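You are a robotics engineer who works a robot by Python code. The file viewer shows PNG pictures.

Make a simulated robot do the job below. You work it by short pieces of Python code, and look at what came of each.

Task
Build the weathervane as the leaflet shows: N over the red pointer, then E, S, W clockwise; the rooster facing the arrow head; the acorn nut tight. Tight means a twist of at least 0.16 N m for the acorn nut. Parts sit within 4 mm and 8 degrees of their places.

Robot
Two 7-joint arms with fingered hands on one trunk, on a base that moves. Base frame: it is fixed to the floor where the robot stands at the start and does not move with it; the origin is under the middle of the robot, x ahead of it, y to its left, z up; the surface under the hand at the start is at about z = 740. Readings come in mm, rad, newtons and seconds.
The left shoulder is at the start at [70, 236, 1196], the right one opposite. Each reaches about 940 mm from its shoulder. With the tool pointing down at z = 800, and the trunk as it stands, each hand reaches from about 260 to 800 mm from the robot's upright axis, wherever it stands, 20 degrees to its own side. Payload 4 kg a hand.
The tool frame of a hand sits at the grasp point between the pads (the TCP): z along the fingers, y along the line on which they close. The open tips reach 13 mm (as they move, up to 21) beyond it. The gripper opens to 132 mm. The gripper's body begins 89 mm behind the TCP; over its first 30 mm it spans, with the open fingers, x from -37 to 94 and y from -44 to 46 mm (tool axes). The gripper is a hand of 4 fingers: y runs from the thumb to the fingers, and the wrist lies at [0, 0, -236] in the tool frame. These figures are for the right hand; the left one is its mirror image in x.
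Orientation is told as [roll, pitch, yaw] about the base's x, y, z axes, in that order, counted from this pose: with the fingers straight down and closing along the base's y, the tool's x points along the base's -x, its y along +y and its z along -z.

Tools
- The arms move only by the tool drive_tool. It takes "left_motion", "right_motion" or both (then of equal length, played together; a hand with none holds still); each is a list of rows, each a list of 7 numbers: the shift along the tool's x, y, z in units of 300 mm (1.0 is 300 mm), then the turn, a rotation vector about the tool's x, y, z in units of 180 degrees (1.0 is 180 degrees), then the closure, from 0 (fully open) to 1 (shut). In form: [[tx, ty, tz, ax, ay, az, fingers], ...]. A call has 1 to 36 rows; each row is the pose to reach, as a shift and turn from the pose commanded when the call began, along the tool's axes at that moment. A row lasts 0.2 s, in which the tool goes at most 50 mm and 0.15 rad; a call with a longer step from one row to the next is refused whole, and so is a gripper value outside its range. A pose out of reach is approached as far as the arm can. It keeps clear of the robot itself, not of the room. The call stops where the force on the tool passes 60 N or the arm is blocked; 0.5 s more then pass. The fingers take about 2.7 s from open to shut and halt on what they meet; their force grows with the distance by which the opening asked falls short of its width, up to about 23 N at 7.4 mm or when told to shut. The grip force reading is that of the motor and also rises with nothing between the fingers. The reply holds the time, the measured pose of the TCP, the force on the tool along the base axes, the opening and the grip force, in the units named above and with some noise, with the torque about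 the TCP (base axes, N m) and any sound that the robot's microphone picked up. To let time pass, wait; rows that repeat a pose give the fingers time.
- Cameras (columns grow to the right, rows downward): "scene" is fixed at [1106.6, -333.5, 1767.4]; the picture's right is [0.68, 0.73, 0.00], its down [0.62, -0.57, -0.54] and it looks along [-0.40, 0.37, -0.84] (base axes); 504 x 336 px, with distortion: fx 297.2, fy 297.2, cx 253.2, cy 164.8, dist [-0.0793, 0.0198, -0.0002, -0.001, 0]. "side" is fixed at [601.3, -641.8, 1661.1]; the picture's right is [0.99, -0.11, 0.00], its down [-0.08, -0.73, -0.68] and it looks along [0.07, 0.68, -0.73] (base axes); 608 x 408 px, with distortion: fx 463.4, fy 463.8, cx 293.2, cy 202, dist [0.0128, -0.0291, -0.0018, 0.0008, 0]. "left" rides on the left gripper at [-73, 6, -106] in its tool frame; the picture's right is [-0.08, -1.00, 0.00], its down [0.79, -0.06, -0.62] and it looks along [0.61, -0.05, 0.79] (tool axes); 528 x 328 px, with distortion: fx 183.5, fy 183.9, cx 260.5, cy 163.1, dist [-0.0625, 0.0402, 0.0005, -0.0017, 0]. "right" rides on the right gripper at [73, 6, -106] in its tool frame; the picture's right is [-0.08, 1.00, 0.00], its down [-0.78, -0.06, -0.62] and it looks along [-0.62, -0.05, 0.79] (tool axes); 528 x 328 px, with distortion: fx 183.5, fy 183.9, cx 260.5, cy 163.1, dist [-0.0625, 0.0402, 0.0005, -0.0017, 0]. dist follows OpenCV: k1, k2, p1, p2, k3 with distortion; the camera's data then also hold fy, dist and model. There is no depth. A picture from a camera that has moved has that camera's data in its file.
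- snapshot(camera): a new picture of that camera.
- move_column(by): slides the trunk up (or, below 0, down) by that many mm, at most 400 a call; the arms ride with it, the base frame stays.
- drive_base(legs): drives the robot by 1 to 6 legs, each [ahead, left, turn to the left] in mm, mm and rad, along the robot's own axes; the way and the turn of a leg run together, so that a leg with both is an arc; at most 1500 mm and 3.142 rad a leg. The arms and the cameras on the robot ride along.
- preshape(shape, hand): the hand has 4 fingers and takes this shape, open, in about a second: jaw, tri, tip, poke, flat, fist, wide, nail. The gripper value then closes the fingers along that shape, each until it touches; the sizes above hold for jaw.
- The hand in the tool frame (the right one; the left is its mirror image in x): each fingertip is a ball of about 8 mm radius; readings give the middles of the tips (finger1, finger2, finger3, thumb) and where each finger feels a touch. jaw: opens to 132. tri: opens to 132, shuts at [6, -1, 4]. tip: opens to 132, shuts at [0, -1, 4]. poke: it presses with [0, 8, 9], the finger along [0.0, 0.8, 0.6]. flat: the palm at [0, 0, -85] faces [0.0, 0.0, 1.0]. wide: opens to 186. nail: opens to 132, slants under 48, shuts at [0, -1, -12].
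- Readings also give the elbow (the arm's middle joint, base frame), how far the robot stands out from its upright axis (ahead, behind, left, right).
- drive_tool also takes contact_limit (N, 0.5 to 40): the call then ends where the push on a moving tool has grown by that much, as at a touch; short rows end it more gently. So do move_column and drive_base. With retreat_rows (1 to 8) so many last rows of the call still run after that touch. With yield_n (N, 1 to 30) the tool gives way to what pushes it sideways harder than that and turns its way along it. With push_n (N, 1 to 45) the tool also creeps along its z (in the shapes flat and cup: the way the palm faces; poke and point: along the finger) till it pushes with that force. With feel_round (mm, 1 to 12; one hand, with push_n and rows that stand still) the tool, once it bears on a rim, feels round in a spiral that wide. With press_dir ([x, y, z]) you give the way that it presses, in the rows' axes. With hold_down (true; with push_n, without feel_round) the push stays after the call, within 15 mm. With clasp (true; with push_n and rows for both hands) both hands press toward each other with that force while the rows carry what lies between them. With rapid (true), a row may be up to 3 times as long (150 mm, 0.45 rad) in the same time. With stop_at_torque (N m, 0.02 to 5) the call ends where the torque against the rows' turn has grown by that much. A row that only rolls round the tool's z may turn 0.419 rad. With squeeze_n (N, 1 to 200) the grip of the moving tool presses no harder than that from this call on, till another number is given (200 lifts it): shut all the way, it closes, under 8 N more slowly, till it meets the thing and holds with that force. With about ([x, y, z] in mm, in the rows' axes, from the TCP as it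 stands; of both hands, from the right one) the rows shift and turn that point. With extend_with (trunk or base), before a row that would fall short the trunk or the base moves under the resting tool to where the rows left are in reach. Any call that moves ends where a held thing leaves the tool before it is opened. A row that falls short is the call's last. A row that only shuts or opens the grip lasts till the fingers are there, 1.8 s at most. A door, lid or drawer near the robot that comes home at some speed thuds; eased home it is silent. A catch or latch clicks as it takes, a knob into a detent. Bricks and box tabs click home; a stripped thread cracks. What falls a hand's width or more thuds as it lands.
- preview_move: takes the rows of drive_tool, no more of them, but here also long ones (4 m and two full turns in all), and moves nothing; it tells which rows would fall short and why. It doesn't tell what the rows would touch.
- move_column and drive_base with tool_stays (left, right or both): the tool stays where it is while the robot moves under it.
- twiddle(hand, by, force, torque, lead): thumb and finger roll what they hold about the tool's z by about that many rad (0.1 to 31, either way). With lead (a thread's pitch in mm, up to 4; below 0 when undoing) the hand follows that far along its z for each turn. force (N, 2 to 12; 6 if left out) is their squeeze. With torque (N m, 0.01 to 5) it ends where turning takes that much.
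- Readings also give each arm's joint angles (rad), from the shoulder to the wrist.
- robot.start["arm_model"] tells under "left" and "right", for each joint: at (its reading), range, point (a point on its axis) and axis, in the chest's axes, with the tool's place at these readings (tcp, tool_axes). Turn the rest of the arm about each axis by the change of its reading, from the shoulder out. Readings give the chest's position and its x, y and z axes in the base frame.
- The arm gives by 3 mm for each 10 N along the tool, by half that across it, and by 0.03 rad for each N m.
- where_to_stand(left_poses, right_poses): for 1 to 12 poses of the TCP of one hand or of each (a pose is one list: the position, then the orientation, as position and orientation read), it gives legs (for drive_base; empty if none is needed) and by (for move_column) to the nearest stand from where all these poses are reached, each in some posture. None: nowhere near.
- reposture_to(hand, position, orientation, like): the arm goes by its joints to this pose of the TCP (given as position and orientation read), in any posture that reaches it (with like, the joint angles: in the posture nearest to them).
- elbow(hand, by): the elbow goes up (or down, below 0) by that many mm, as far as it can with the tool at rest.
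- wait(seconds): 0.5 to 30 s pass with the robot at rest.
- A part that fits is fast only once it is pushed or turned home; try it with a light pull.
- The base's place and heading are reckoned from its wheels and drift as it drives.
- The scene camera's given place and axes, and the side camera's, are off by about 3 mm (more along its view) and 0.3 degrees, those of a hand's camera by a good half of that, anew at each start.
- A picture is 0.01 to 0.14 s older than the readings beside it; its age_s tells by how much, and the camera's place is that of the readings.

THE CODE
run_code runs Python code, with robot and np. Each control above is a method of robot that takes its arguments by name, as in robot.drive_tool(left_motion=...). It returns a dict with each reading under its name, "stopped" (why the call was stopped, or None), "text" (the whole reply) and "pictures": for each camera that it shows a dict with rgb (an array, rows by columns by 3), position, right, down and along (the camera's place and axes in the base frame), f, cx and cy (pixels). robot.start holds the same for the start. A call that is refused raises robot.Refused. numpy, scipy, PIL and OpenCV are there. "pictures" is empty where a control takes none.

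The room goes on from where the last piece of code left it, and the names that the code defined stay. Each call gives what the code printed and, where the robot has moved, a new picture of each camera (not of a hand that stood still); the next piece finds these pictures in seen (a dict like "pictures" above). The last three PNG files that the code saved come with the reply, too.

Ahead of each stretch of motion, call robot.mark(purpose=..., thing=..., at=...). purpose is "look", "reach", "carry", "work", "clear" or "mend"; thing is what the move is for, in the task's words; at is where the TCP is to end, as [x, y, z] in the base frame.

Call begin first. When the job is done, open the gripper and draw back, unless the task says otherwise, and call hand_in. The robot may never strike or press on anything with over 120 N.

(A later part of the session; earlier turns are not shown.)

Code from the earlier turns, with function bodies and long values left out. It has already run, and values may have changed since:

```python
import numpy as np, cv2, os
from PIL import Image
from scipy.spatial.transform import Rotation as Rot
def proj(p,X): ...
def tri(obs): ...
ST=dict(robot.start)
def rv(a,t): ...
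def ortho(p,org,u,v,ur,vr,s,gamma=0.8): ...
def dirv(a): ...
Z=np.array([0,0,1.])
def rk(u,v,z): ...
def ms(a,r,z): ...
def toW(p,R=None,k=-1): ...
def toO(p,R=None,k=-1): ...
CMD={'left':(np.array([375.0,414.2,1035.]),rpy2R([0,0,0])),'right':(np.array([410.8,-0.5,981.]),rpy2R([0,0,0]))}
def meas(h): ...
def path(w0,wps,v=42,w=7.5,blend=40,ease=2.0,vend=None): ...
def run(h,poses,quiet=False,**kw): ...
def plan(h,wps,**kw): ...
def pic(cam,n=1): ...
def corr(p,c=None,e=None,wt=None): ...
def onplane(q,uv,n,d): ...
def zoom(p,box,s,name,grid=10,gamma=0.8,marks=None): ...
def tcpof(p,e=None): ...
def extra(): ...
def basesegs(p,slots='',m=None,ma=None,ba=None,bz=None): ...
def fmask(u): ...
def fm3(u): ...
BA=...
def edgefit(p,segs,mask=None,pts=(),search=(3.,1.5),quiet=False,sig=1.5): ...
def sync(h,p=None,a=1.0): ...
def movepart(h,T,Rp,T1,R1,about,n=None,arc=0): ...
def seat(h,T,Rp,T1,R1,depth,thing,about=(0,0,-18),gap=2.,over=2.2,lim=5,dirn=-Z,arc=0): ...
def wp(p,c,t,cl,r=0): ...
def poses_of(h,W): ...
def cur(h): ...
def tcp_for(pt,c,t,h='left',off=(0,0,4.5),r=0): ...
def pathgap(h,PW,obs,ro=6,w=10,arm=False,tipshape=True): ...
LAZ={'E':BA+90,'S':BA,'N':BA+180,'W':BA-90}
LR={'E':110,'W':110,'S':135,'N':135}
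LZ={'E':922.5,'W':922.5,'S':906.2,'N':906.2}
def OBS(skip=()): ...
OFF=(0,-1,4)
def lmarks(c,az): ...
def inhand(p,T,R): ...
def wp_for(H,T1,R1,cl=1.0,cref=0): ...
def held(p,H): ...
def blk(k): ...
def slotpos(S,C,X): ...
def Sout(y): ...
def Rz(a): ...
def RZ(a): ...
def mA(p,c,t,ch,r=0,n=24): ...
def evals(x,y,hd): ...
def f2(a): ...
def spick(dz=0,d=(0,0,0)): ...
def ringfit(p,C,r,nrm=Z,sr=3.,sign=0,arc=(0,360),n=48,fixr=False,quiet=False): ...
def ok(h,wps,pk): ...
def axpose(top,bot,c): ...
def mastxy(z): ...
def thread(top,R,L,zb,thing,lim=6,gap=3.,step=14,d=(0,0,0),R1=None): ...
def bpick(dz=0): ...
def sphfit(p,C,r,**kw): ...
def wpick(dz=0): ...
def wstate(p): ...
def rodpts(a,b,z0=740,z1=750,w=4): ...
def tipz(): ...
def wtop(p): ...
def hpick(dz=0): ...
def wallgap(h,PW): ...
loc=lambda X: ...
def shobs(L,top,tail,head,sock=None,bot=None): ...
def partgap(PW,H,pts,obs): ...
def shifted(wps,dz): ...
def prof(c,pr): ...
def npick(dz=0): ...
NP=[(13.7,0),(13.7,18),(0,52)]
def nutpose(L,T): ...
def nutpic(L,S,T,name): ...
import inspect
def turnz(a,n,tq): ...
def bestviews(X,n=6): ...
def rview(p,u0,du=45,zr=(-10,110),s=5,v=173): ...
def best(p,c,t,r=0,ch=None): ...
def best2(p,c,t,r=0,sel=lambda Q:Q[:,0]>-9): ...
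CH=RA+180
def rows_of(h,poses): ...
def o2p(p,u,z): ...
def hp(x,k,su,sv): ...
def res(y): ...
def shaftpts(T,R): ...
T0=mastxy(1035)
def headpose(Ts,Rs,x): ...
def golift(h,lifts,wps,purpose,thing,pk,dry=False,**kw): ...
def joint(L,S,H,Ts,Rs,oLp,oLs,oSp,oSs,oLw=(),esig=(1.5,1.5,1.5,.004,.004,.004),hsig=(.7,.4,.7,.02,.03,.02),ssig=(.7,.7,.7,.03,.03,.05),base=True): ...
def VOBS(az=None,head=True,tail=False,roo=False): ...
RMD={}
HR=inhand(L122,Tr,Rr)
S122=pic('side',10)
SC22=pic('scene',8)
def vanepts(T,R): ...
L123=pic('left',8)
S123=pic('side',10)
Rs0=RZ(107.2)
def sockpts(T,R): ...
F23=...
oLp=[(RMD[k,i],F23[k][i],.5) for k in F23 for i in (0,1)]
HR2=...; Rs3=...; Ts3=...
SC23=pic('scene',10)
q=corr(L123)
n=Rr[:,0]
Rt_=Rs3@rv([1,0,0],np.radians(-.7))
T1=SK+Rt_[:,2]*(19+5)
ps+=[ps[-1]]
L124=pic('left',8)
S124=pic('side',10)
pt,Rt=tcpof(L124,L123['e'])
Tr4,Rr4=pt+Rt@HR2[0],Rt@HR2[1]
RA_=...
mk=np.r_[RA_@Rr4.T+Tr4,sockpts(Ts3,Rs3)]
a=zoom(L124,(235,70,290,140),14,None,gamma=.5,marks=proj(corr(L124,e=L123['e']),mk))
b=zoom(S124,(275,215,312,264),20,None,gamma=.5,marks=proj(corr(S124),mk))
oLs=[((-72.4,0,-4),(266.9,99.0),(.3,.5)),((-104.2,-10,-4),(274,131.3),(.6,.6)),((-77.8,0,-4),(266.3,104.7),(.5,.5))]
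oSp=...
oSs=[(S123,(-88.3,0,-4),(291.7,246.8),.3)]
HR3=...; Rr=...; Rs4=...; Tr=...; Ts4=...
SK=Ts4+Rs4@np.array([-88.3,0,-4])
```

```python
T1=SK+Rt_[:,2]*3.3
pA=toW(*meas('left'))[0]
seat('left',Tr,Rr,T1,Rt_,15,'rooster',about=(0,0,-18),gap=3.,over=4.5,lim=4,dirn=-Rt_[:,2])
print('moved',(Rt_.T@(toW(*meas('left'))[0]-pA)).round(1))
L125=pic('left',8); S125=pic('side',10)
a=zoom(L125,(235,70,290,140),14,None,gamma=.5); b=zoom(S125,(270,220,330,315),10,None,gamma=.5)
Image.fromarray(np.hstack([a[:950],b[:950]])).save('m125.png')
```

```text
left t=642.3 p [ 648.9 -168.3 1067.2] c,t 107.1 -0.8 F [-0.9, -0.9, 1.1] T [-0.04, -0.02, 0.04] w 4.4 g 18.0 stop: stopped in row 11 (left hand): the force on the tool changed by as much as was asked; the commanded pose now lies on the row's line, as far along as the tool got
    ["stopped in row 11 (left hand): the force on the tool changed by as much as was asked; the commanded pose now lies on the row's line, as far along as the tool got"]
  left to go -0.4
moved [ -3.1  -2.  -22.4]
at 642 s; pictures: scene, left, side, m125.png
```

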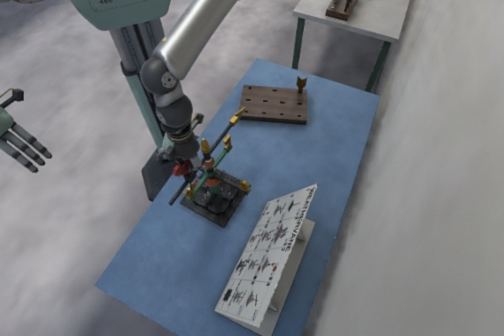

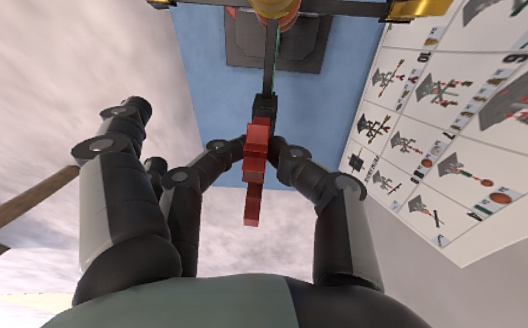

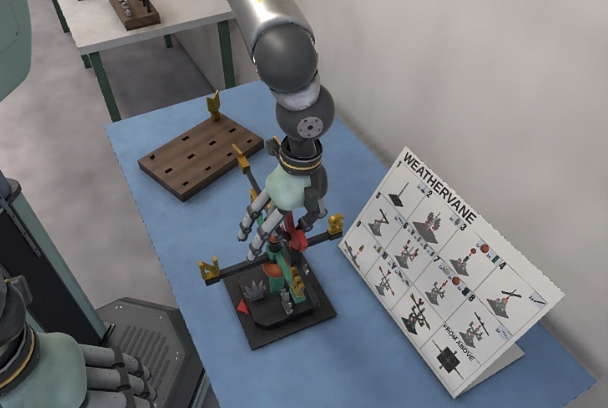

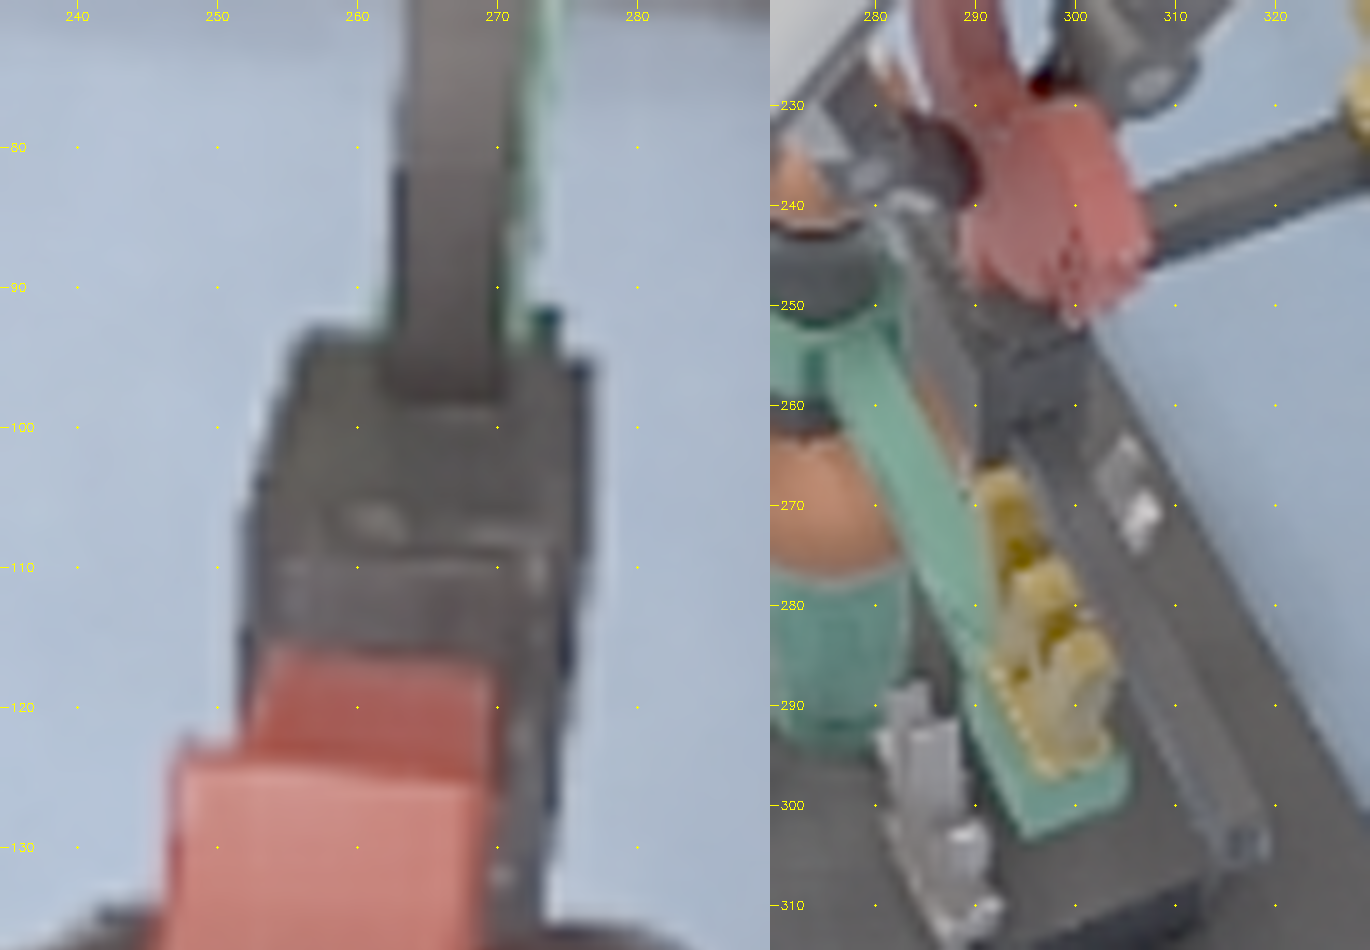

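```python
edgefit(L125,basesegs(L125,''),fmask)
pt,Rt=tcpof(L125); Tr5,Rr5=pt+Rt@HR3[0],Rt@HR3[1]
HUB=mastxy(1020)
print('tcp cam',pt.round(1),'cmd',toW(*CMD['left'])[0].round(1),'foot radius',np.hypot(*(Tr5-HUB)[:2]).round(1),'az',np.degrees(np.arctan2(*(Tr5-HUB)[1::-1])).round(1),'z',Tr5[2].round(1))
pc,Rc=toW(*CMD['left'])
azn=np.degrees(np.arctan2(*(Tr5-HUB)[1::-1]))
CEN=pc+(Tr5-pt)-dirv(azn)*88.6    # mast axis as the commanded pose sees it
print(CEN.round(1),HUB.round(1))
def swing(total,n=32,e=3,lift=1.0):
    tt=(np.arange(n*20)+.5)/20; vel=np.minimum(1,np.minimum(tt,n-tt)/e); S=np.cumsum(vel)[19::20]; S/=S[-1]; out=[]
    for s_ in S:
        D=RZ(total*s_); out.append((CEN+D@(pc-CEN)+Z*lift*min(1,s_*20),D@Rc,1.0))
    return out
tot=-252-azn; print(tot)
ps=swing(tot); print(robot.preview_move(left_motion=rows_of('left',ps))['text'].split('\n')[0])
```

```text
fit n 45 rms 0.15 e [-0.5  0.7  0.2] [-1.  -0.3 -0.9]
tcp cam [ 648.3 -167.4 1067.1] cmd [ 648.9 -168.3 1067.2] foot radius 86.4 az -72.2 z 1032.6
[ 621.7  -83.  1032.7] [ 621.8  -84.2 1020. ]
-179.827072375272
every row is in reach
at 642 s; pictures: scene, side
```

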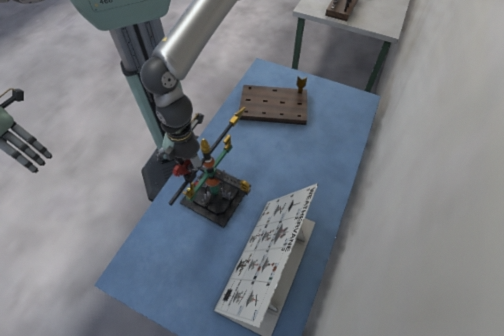

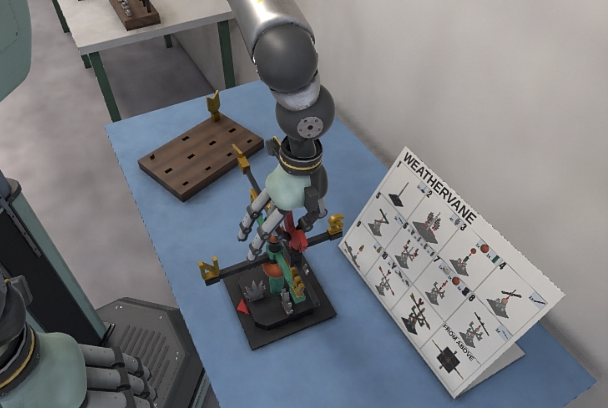

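```python
CEN=np.array([621.8,-83.6,1032.])
ps=swing(tot)
robot.mark(purpose='work',thing='arrow shaft',at=[float(a) for a in toO(ps[-1][0])])
run('left',ps,contact_limit=8); extra(); print(ST['left_joint angles'])
L126=pic('left',8); S126=pic('side',10)
a=zoom(L126,(235,70,290,140),14,None,gamma=.5); b=zoom(S126,(195,135,350,330),5,None,gamma=.7)
Image.fromarray(np.hstack([a[:950],b[:950]])).save('m126.png')
```

```text
left t=654.0 p [5.9360e+02 6.0000e-01 1.0685e+03] c,t -72.7 -0.6 F [-0.3, 0.2, -0.4] T [-0.05, 0.0, 0.0] w 4.4 g 18.1 stop: None
    []
[2.033, 0.394, -2.288, 2.018, -0.986, 0.101, -2.553]
at 654 s; pictures: scene, left, side, m126.png
```

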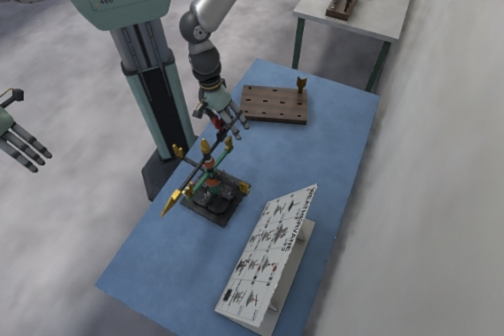

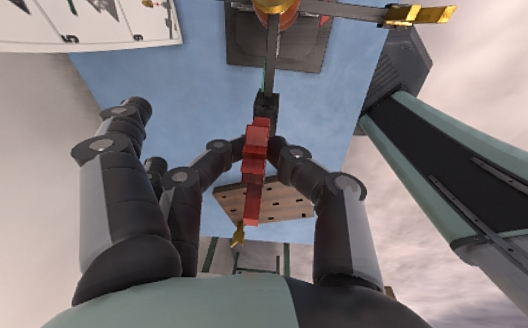

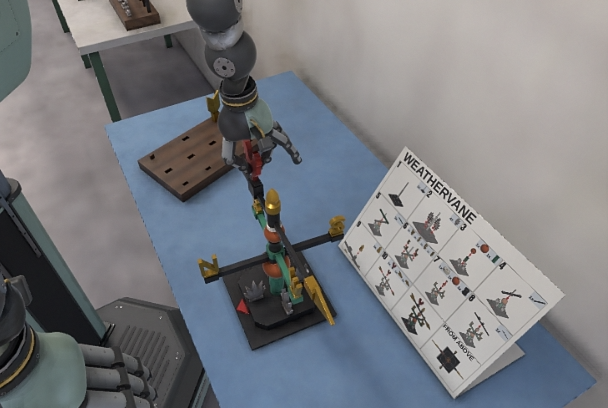

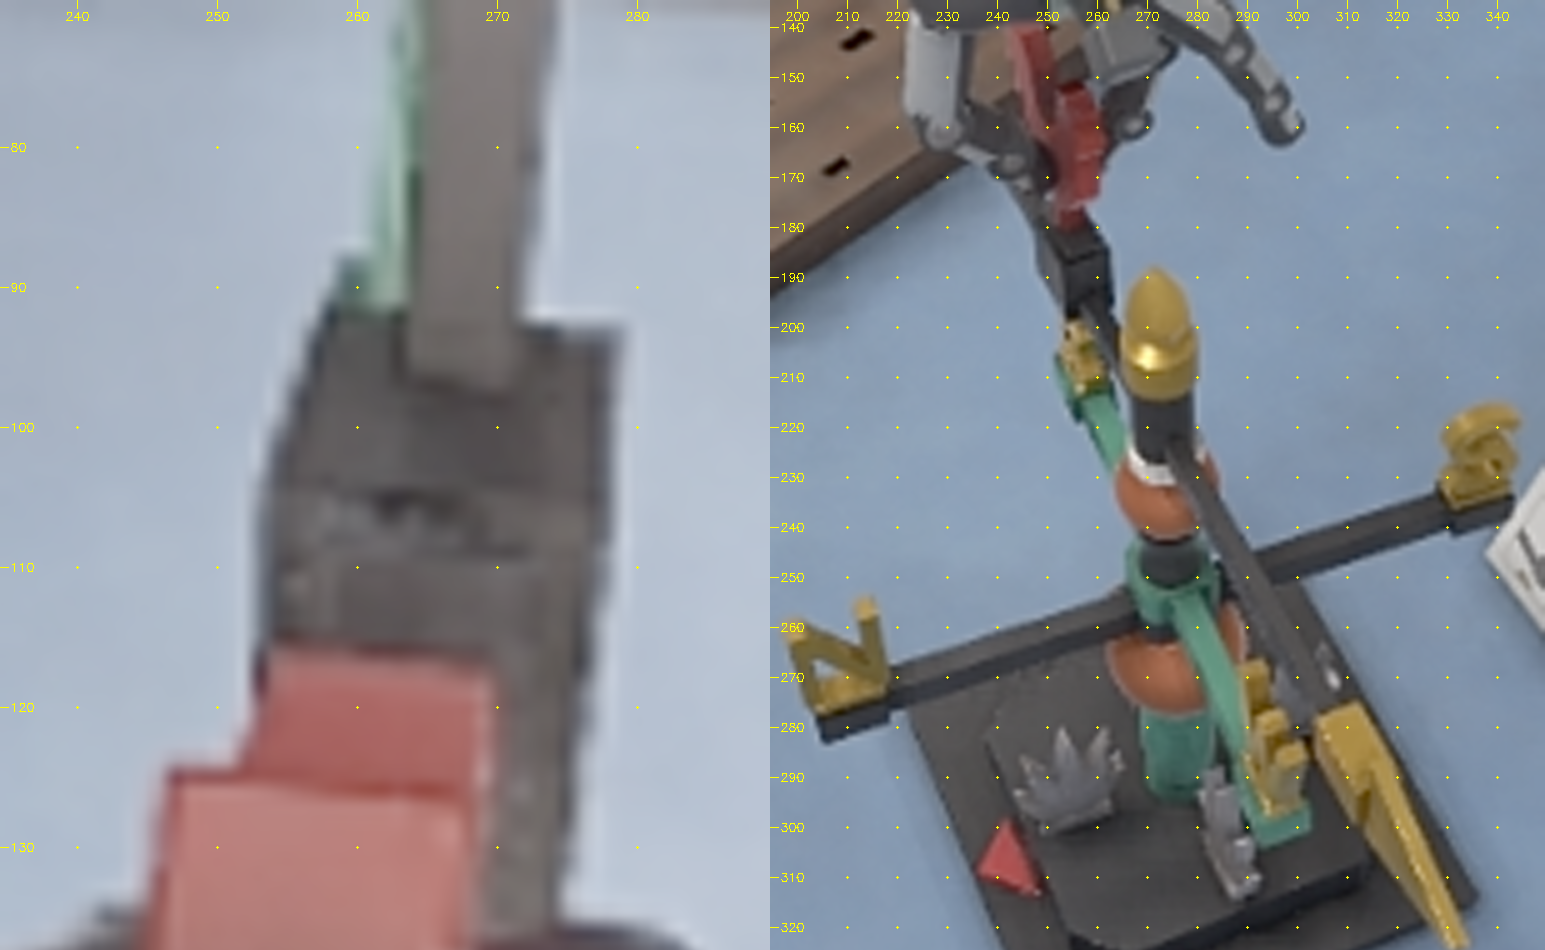

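```python
print(LAZ,LR,LZ)
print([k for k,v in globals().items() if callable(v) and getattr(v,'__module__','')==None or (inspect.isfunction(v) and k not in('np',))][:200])
SC26=pic('scene',10)
def topview(p,z,R=165,s=3.0,g=.7):
    im=ortho(p,ms(0,0,z),dirv(BA),dirv(BA+90),(-R,R),(-R,R),s,gamma=g); im=im.copy(); c=int(R*s)
    cv2.line(im,(c,0),(c,2*c),(255,0,255),1); cv2.line(im,(0,c),(2*c,c),(255,0,255),1); return im
Image.fromarray(np.hstack([topview(S122,LZ['N']),topview(S126,LZ['N'])])).save('bars126.png')
Image.fromarray(np.hstack([topview(S122,LZ['W']),topview(S126,LZ['W'])])).save('bars126b.png')
```

```text
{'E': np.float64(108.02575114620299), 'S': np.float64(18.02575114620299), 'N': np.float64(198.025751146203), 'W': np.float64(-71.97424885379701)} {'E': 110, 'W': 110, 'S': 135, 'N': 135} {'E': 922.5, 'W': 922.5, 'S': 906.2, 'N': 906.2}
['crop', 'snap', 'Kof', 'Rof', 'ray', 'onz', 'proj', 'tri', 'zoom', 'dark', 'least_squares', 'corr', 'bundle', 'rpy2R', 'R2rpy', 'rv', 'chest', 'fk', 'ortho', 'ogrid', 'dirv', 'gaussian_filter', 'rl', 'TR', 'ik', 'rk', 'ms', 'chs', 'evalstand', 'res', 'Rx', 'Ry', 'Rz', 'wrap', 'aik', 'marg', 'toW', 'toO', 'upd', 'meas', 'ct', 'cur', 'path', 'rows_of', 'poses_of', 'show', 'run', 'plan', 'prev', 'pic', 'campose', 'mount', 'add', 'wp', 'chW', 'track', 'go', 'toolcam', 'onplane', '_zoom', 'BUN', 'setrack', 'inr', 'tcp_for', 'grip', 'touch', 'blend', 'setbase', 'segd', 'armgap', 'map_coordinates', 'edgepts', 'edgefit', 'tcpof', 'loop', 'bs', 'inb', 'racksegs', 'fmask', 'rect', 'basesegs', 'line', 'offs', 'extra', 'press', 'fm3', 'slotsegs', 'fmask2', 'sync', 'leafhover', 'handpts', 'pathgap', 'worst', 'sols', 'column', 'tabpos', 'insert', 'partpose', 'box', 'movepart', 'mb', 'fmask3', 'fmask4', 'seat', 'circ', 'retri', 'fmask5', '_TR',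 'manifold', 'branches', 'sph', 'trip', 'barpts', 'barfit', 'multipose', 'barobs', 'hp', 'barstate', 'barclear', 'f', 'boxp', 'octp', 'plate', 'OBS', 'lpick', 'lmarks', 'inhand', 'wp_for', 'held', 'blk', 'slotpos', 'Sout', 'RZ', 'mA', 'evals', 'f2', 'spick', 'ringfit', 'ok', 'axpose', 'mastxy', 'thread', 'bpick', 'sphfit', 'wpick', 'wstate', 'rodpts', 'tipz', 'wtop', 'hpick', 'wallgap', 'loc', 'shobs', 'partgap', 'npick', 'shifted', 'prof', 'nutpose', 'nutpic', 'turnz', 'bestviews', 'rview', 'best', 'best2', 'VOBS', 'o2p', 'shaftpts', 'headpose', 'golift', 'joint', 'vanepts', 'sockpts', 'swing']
at 654 s; pictures: bars126.png, bars126b.png
```

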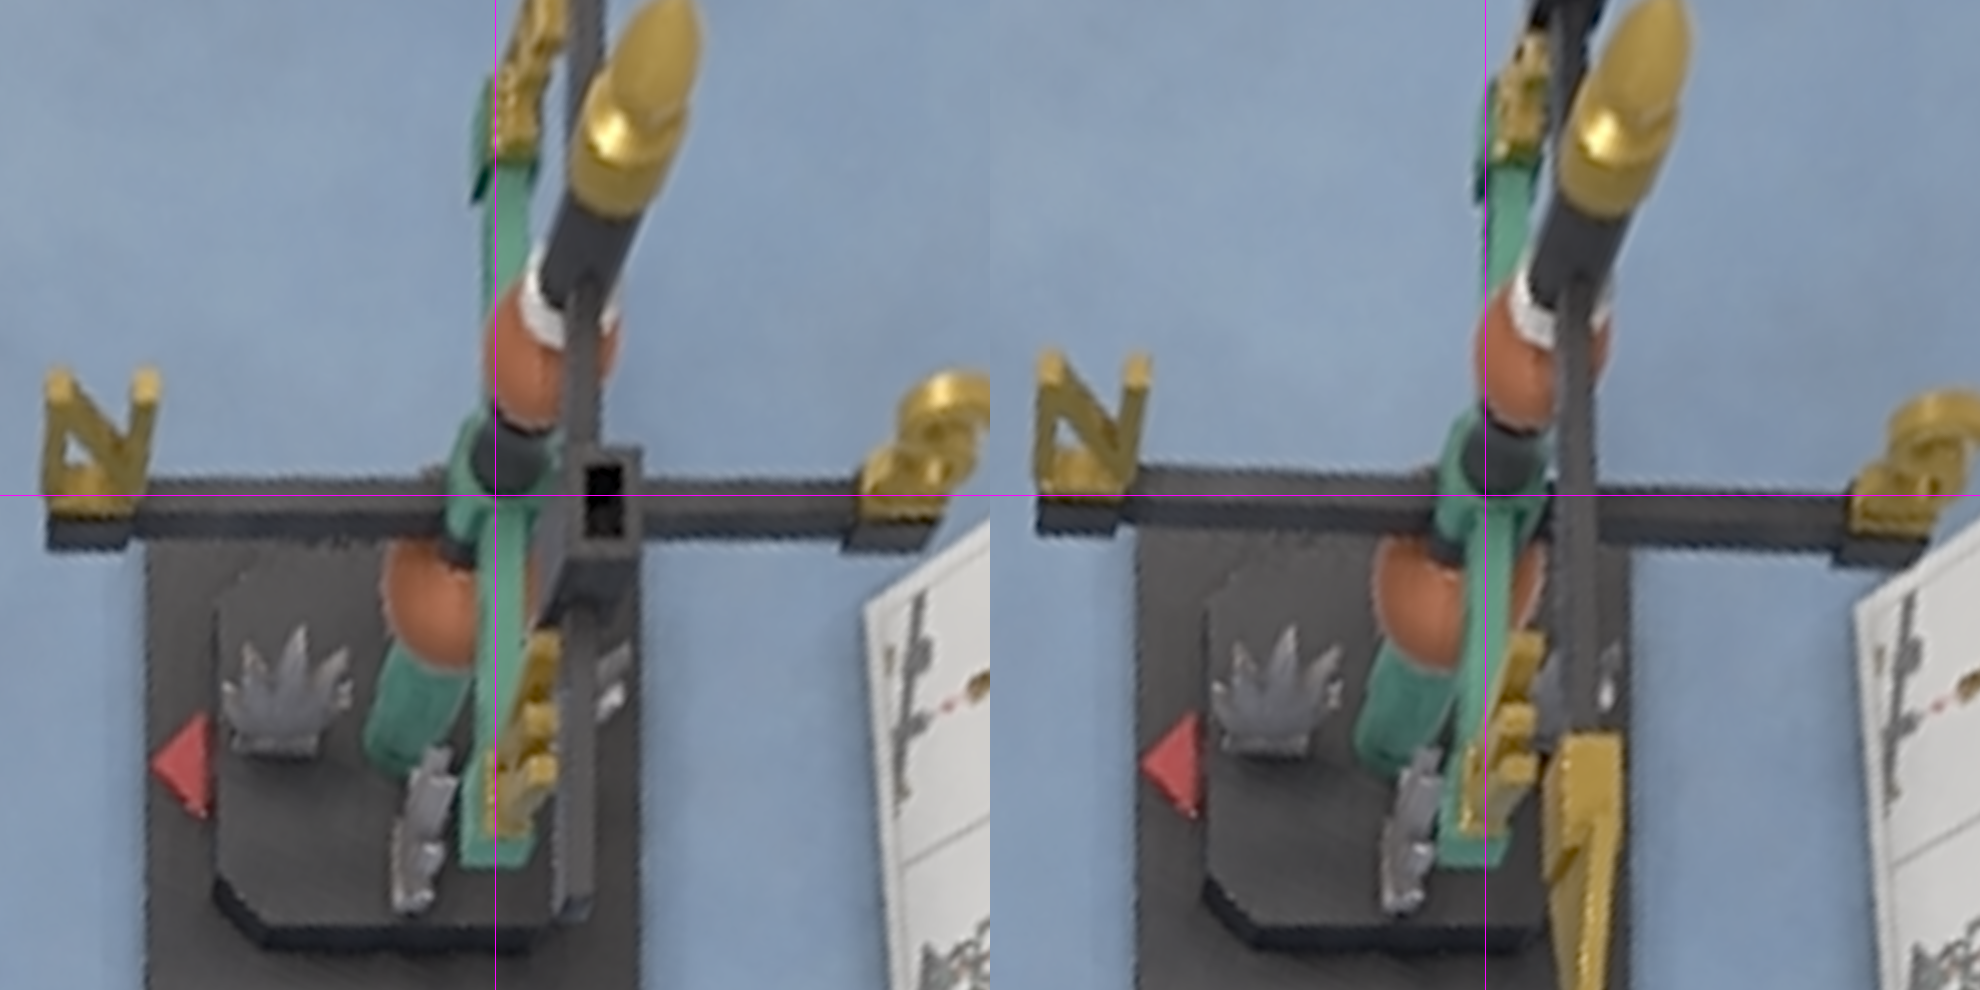

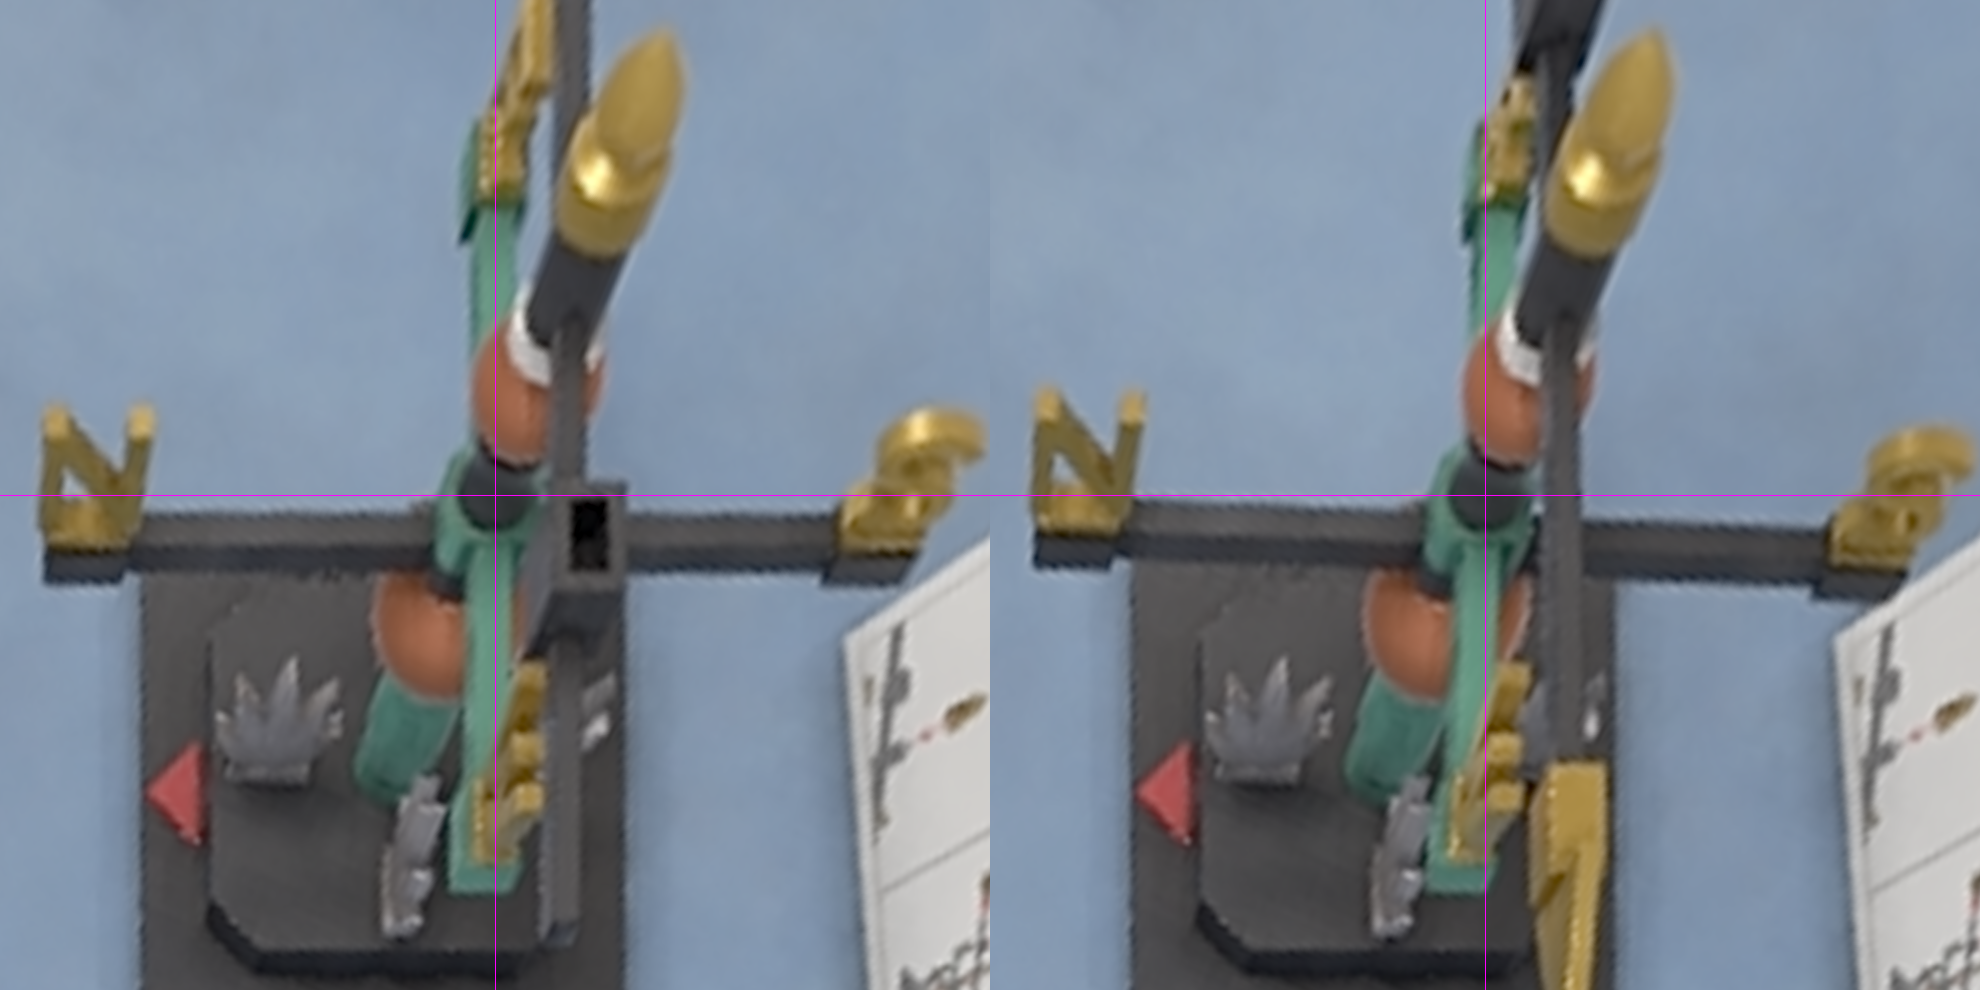

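```python
def barshift(S,ref=None):
    ref=ref or S122; out={}
    for k,z,box in (('N',LZ['N'],(-158,-112,-24,22)),('S',LZ['S'],(112,152,-24,18)),('W',LZ['W'],(-20,9,-138,-112)),('E',LZ['E'],(-16,10,84,112))):
        s=4; m=10
        a=ortho(ref,ms(0,0,z),dirv(BA),dirv(BA+90),box[:2],box[2:],s); b=ortho(S,ms(0,0,z),dirv(BA),dirv(BA+90),(box[0]-m,box[1]+m),(box[2]-m,box[3]+m),s)
        r=cv2.matchTemplate(b,a,cv2.TM_CCOEFF_NORMED); j,i=np.unravel_index(r.argmax(),r.shape)
        d=dirv(BA)*(i/s-m)-dirv(BA+90)*(j/s-m); tg=d@dirv(LAZ[k]+90)
        out[k]=(round(float(tg),1),round(float(np.degrees(tg/LR[k])),1),round(float(d@dirv(LAZ[k])),1),round(float(r.max()),2))
    print(out); return out
barshift(S126)
def swingby(a,n=5,dz=0):
    pc,Rc=toW(*CMD['left']); return [(CEN+RZ(a*(i+1)/n)@(pc-CEN)+Z*dz*min(1,(i+1)/2),RZ(a*(i+1)/n)@Rc,1.0) for i in range(n)]
ps=swingby(2.5,4,dz=-1.2); ps+=[ps[-1]]
robot.mark(purpose='mend',thing='black bar and green bar',at=[float(a) for a in toO(ps[-1][0])])
run('left',ps,contact_limit=8); extra()
S127=pic('side',10); barshift(S127);
```

```text
{'N': (-5.2, -2.2, 0.0, 0.98), 'S': (-5.0, -2.1, -0.3, 0.92), 'W': (-3.5, -1.8, -0.0, 0.74), 'E': (-4.0, -2.1, -0.5, 0.94)}
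left t=655.1 p [5.9060e+02 9.0000e-01 1.0675e+03] c,t -70.3 -0.9 F [2.0, -0.7, 2.1] T [-0.03, -0.01, 0.0] w 4.4 g 18.0 stop: None
    []
{'N': (-5.0, -2.1, 0.0, 0.98), 'S': (-4.8, -2.0, -0.3, 0.92), 'W': (-3.5, -1.8, 0.2, 0.77), 'E': (-4.0, -2.1, -0.2, 0.95)}
at 655 s; pictures: scene, side
```

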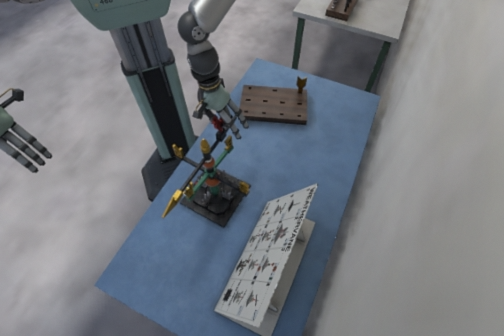

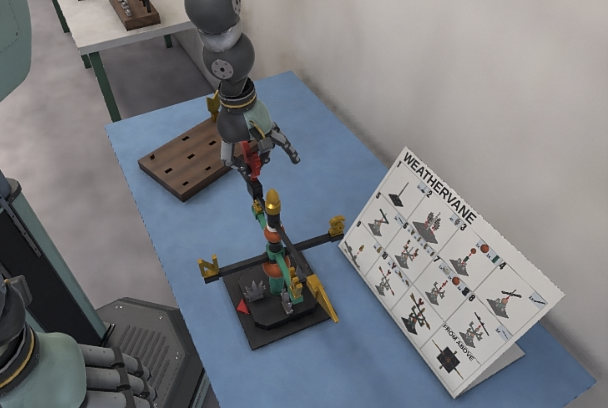

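```python
SC27=pic('scene',10); L127=pic('left',8)
Rv=RZ(290.3)@rv([0,1,0],np.radians(-1.2))
a=zoom(S127,(295,262,350,332),13,None,marks=proj(corr(S127),vanepts(T0,Rv)),gamma=.7); c=zoom(SC27,(150,175,200,225),18,None,marks=proj(corr(SC27),vanepts(T0,Rv)),gamma=.7)
Image.fromarray(np.hstack([a[:900],c[:900]])).save('v127.png')
zoom(L127,(235,20,295,140),8,'l127z.png',gamma=.5,marks=proj(corr(L127),sockpts(T0,Rv)))
```

```text
at 655 s; pictures: v127.png, l127z.png
```

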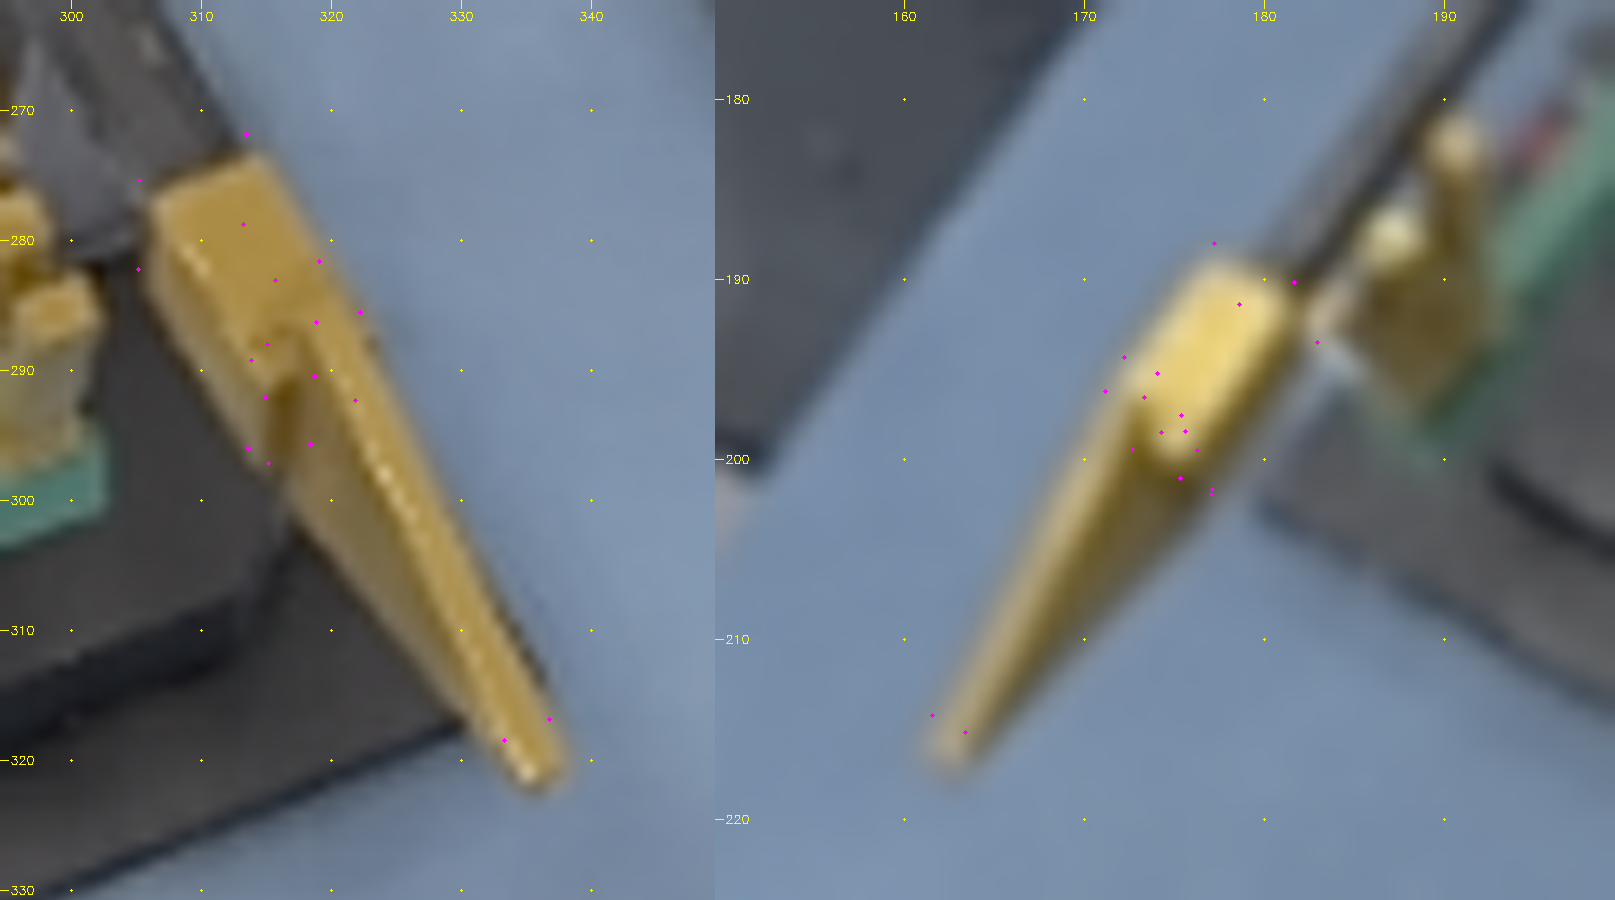

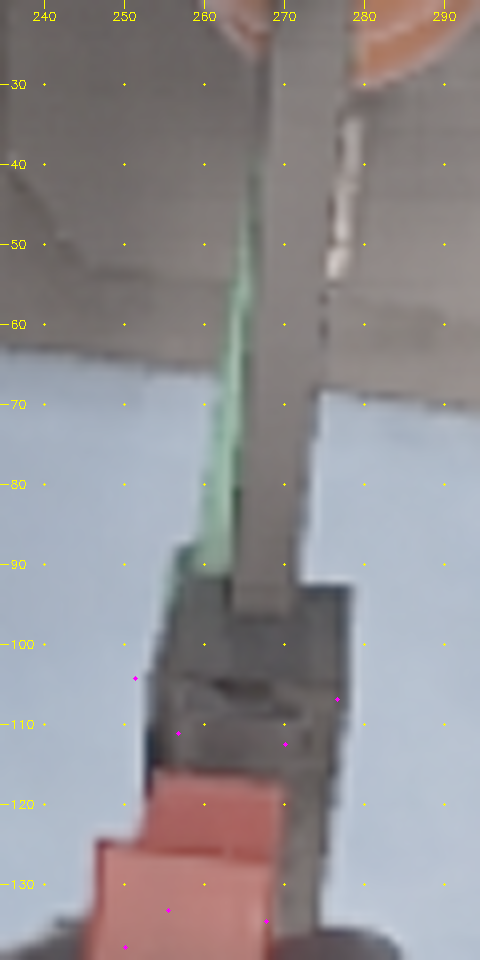

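```python
def invane(X,az): return (RZ(az).T@(X-T0)).round(1)
for nm,a,b in (('mouth',(310.2,275.1),(179.3,189.8)),('tip',(335.9,322.0),(162.3,217.0))):
    X,rs=tri([(corr(S127),a),(corr(SC27),b)]); print(nm,invane(X,290.5),rs)
for nm,a,b in (('mouth',(246.3,167.3),(230.9,124.3)),('tip',(233.8,146.4),(244.5,108.7))):
    X,rs=tri([(corr(S122),a),(corr(SC22),b)]); print('before',nm,invane(X,107.2),rs)
a=zoom(SC22,(220,100,255,135),24,None,gamma=.7); zoom(SC27,(195,128,220,170),20,'sc27n.png',gamma=.7,marks=proj(corr(SC27),prof(mastxy(1037.3),NP)))
Image.fromarray(a).save('sc22h.png')
```

```text
mouth [144.3  -0.2 -16.8] [array([-0.15, -0.19]), array([-0.03,  0.14])]
tip [231.9  -0.9 -29.7] [array([0.07, 0.08]), array([ 0.02, -0.06])]
before mouth [144.8  -0.4 -22.9] [array([0.88, 1.27]), array([ 0.07, -0.94])]
before tip [ 2.328e+02 -1.000e-01 -3.290e+01] [array([0.05, 0.07]), array([ 0.  , -0.05])]
at 655 s; pictures: sc27n.png, sc22h.png
```

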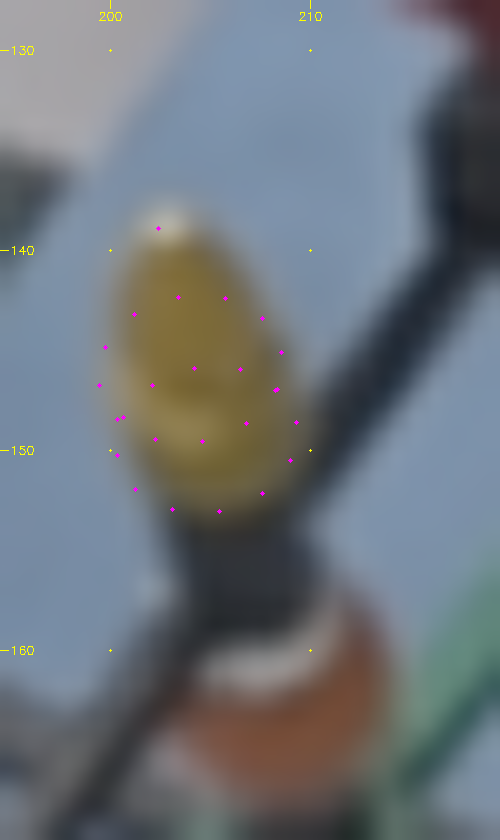

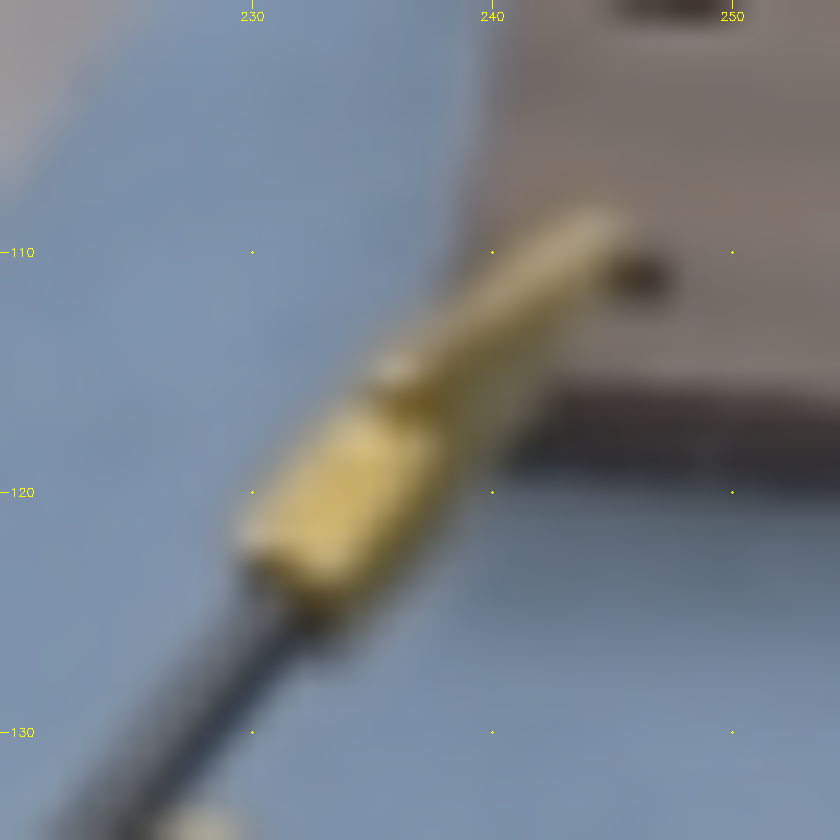

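```python
cl0=1-40/132
ps=swingby(-2.5,3); p_,R_,_=ps[-1]; ps+=[(p_,R_,1.0),(p_,R_,cl0)]
robot.mark(purpose='clear',thing='rooster',at=[float(a) for a in toO(p_+Z*85)])
run('left',ps); extra()
L128=pic('left',8); S128=pic('side',10); barshift(S128)
a=zoom(L128,(225,60,300,240),5,None,gamma=.5); b=zoom(S128,(215,135,345,330),5,None,gamma=.7)
Image.fromarray(np.hstack([a[:900],b[:900]])).save('m128.png')
VAZ=288.
TP=rk(272.6,173.4,23); t0=-15; cl0b=1-42/132
g_t=wp(tcp_for(TP,CH,t0,off=OFF,r=3),CH,t0,cl0b,3); hov=np.array(g_t); hov[2]+=50
p0=cur('left'); print(p0)
up=wp(p0[:3]+Z*88+dirv(108)*12,p0[3]+3,p0[4],cl0,p0[6])
wps=[up,wp((580,220,1130),20,0,cl0,3.5),wp((520,470,960),170,-8,cl0b,3),wp(hov[:3]+Z*55,CH,t0,cl0b,3),list(hov)]
pk=dict(ease=2.0,blend=[22,100,90,40],v=42,w=8.4)
PW=plan('left',wps,**pk); print(len(PW)); print(pathgap('left',PW,np.r_[OBS(),VOBS(roo=True)]))
print(robot.preview_move(left_motion=rows_of('left',poses_of('left',PW[np.r_[1:len(PW)-1:2,len(PW)-1]])))['text'].split('\n')[0])
```

```text
left t=657.5 p [5.9320e+02 1.0000e-01 1.0669e+03] c,t -72.5 -0.5 F [-1.0, -0.6, 1.0] T [0.01, 0.02, 0.01] w 40.3 g 0.1 stop: None
    ['left_mean force: [0.02, -0.31, 1.21]']
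{'N': (-5.2, -2.2, -0.2, 0.98), 'S': (-5.0, -2.1, -0.3, 0.92), 'W': (-3.5, -1.8, -0.0, 0.76), 'E': (-4.0, -2.1, -0.2, 0.94)}
[ 5.94435326e+02  1.03361387e+00  1.06700000e+03 -7.25959590e+01
 -7.93563238e-01  6.96969697e-01  5.18576372e+00]
40
[12, 12, 19, 18, 13, 16, 27, 38, 50, 64, 77, 92, 109, 125, 143, 152, 160, 171, 183, 195, 201, 208, 216, 213, 199, 186, 173, 159, 141, 123, 105, 89, 72, 57, 44, 34, 28, 17, 13, 13]
every row is in reach
at 658 s; pictures: scene, left, side, m128.png
```

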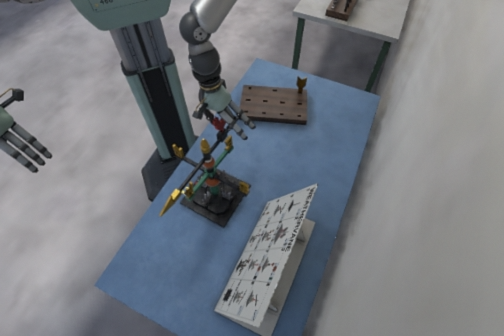

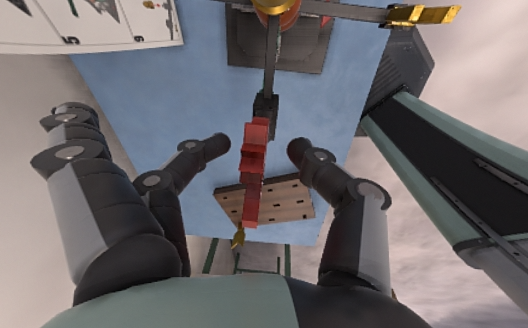

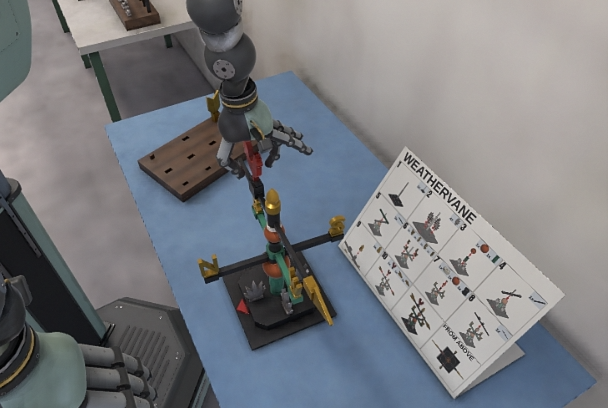

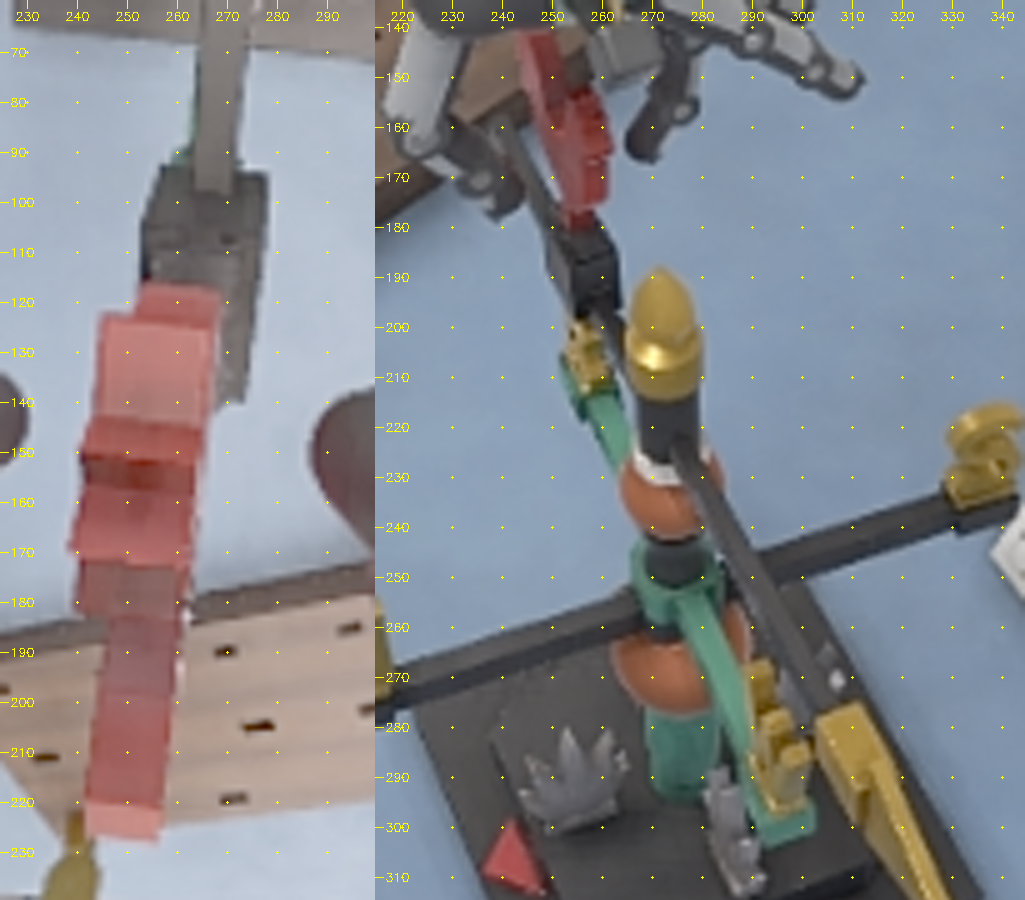

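```python
up=wp(p0[:3]+Z*92+dirv(108)*15,p0[3]+12,p0[4],cl0,p0[6])
PW1=plan('left',[wp(p0[:3]+Z*55+dirv(108)*5,p0[3],p0[4],cl0,p0[6]),up],ease=1.5,v=30,blend=20)
wps=[wp((575,230,1120),25,0,cl0,3.5),wp((515,465,960),170,-8,cl0b,3),wp(hov[:3]+Z*55,CH,t0,cl0b,3),list(hov)]
pk=dict(ease=1.6,blend=[100,90,40],v=42,w=8.45)
PW2=path(np.array(up),wps,**pk); print(len(PW1),len(PW2))
ob_=np.r_[OBS(),VOBS(roo=True)]
print(pathgap('left',PW1,ob_),pathgap('left',PW2,ob_))
try: print([wallgap(a) for a in PW2[::3]])
except Exception as e: print(e)
```

```text
5 37
[12, 12, 12, 21, 26] [24, 18, 14, 20, 32, 43, 58, 71, 87, 105, 124, 141, 150, 159, 170, 182, 195, 201, 207, 215, 213, 200, 187, 174, 160, 142, 124, 107, 91, 74, 60, 46, 35, 28, 20, 14, 13]
wallgap() missing 1 required positional argument: 'PW'
at 658 s; pictures: none, as the robot has not moved
```

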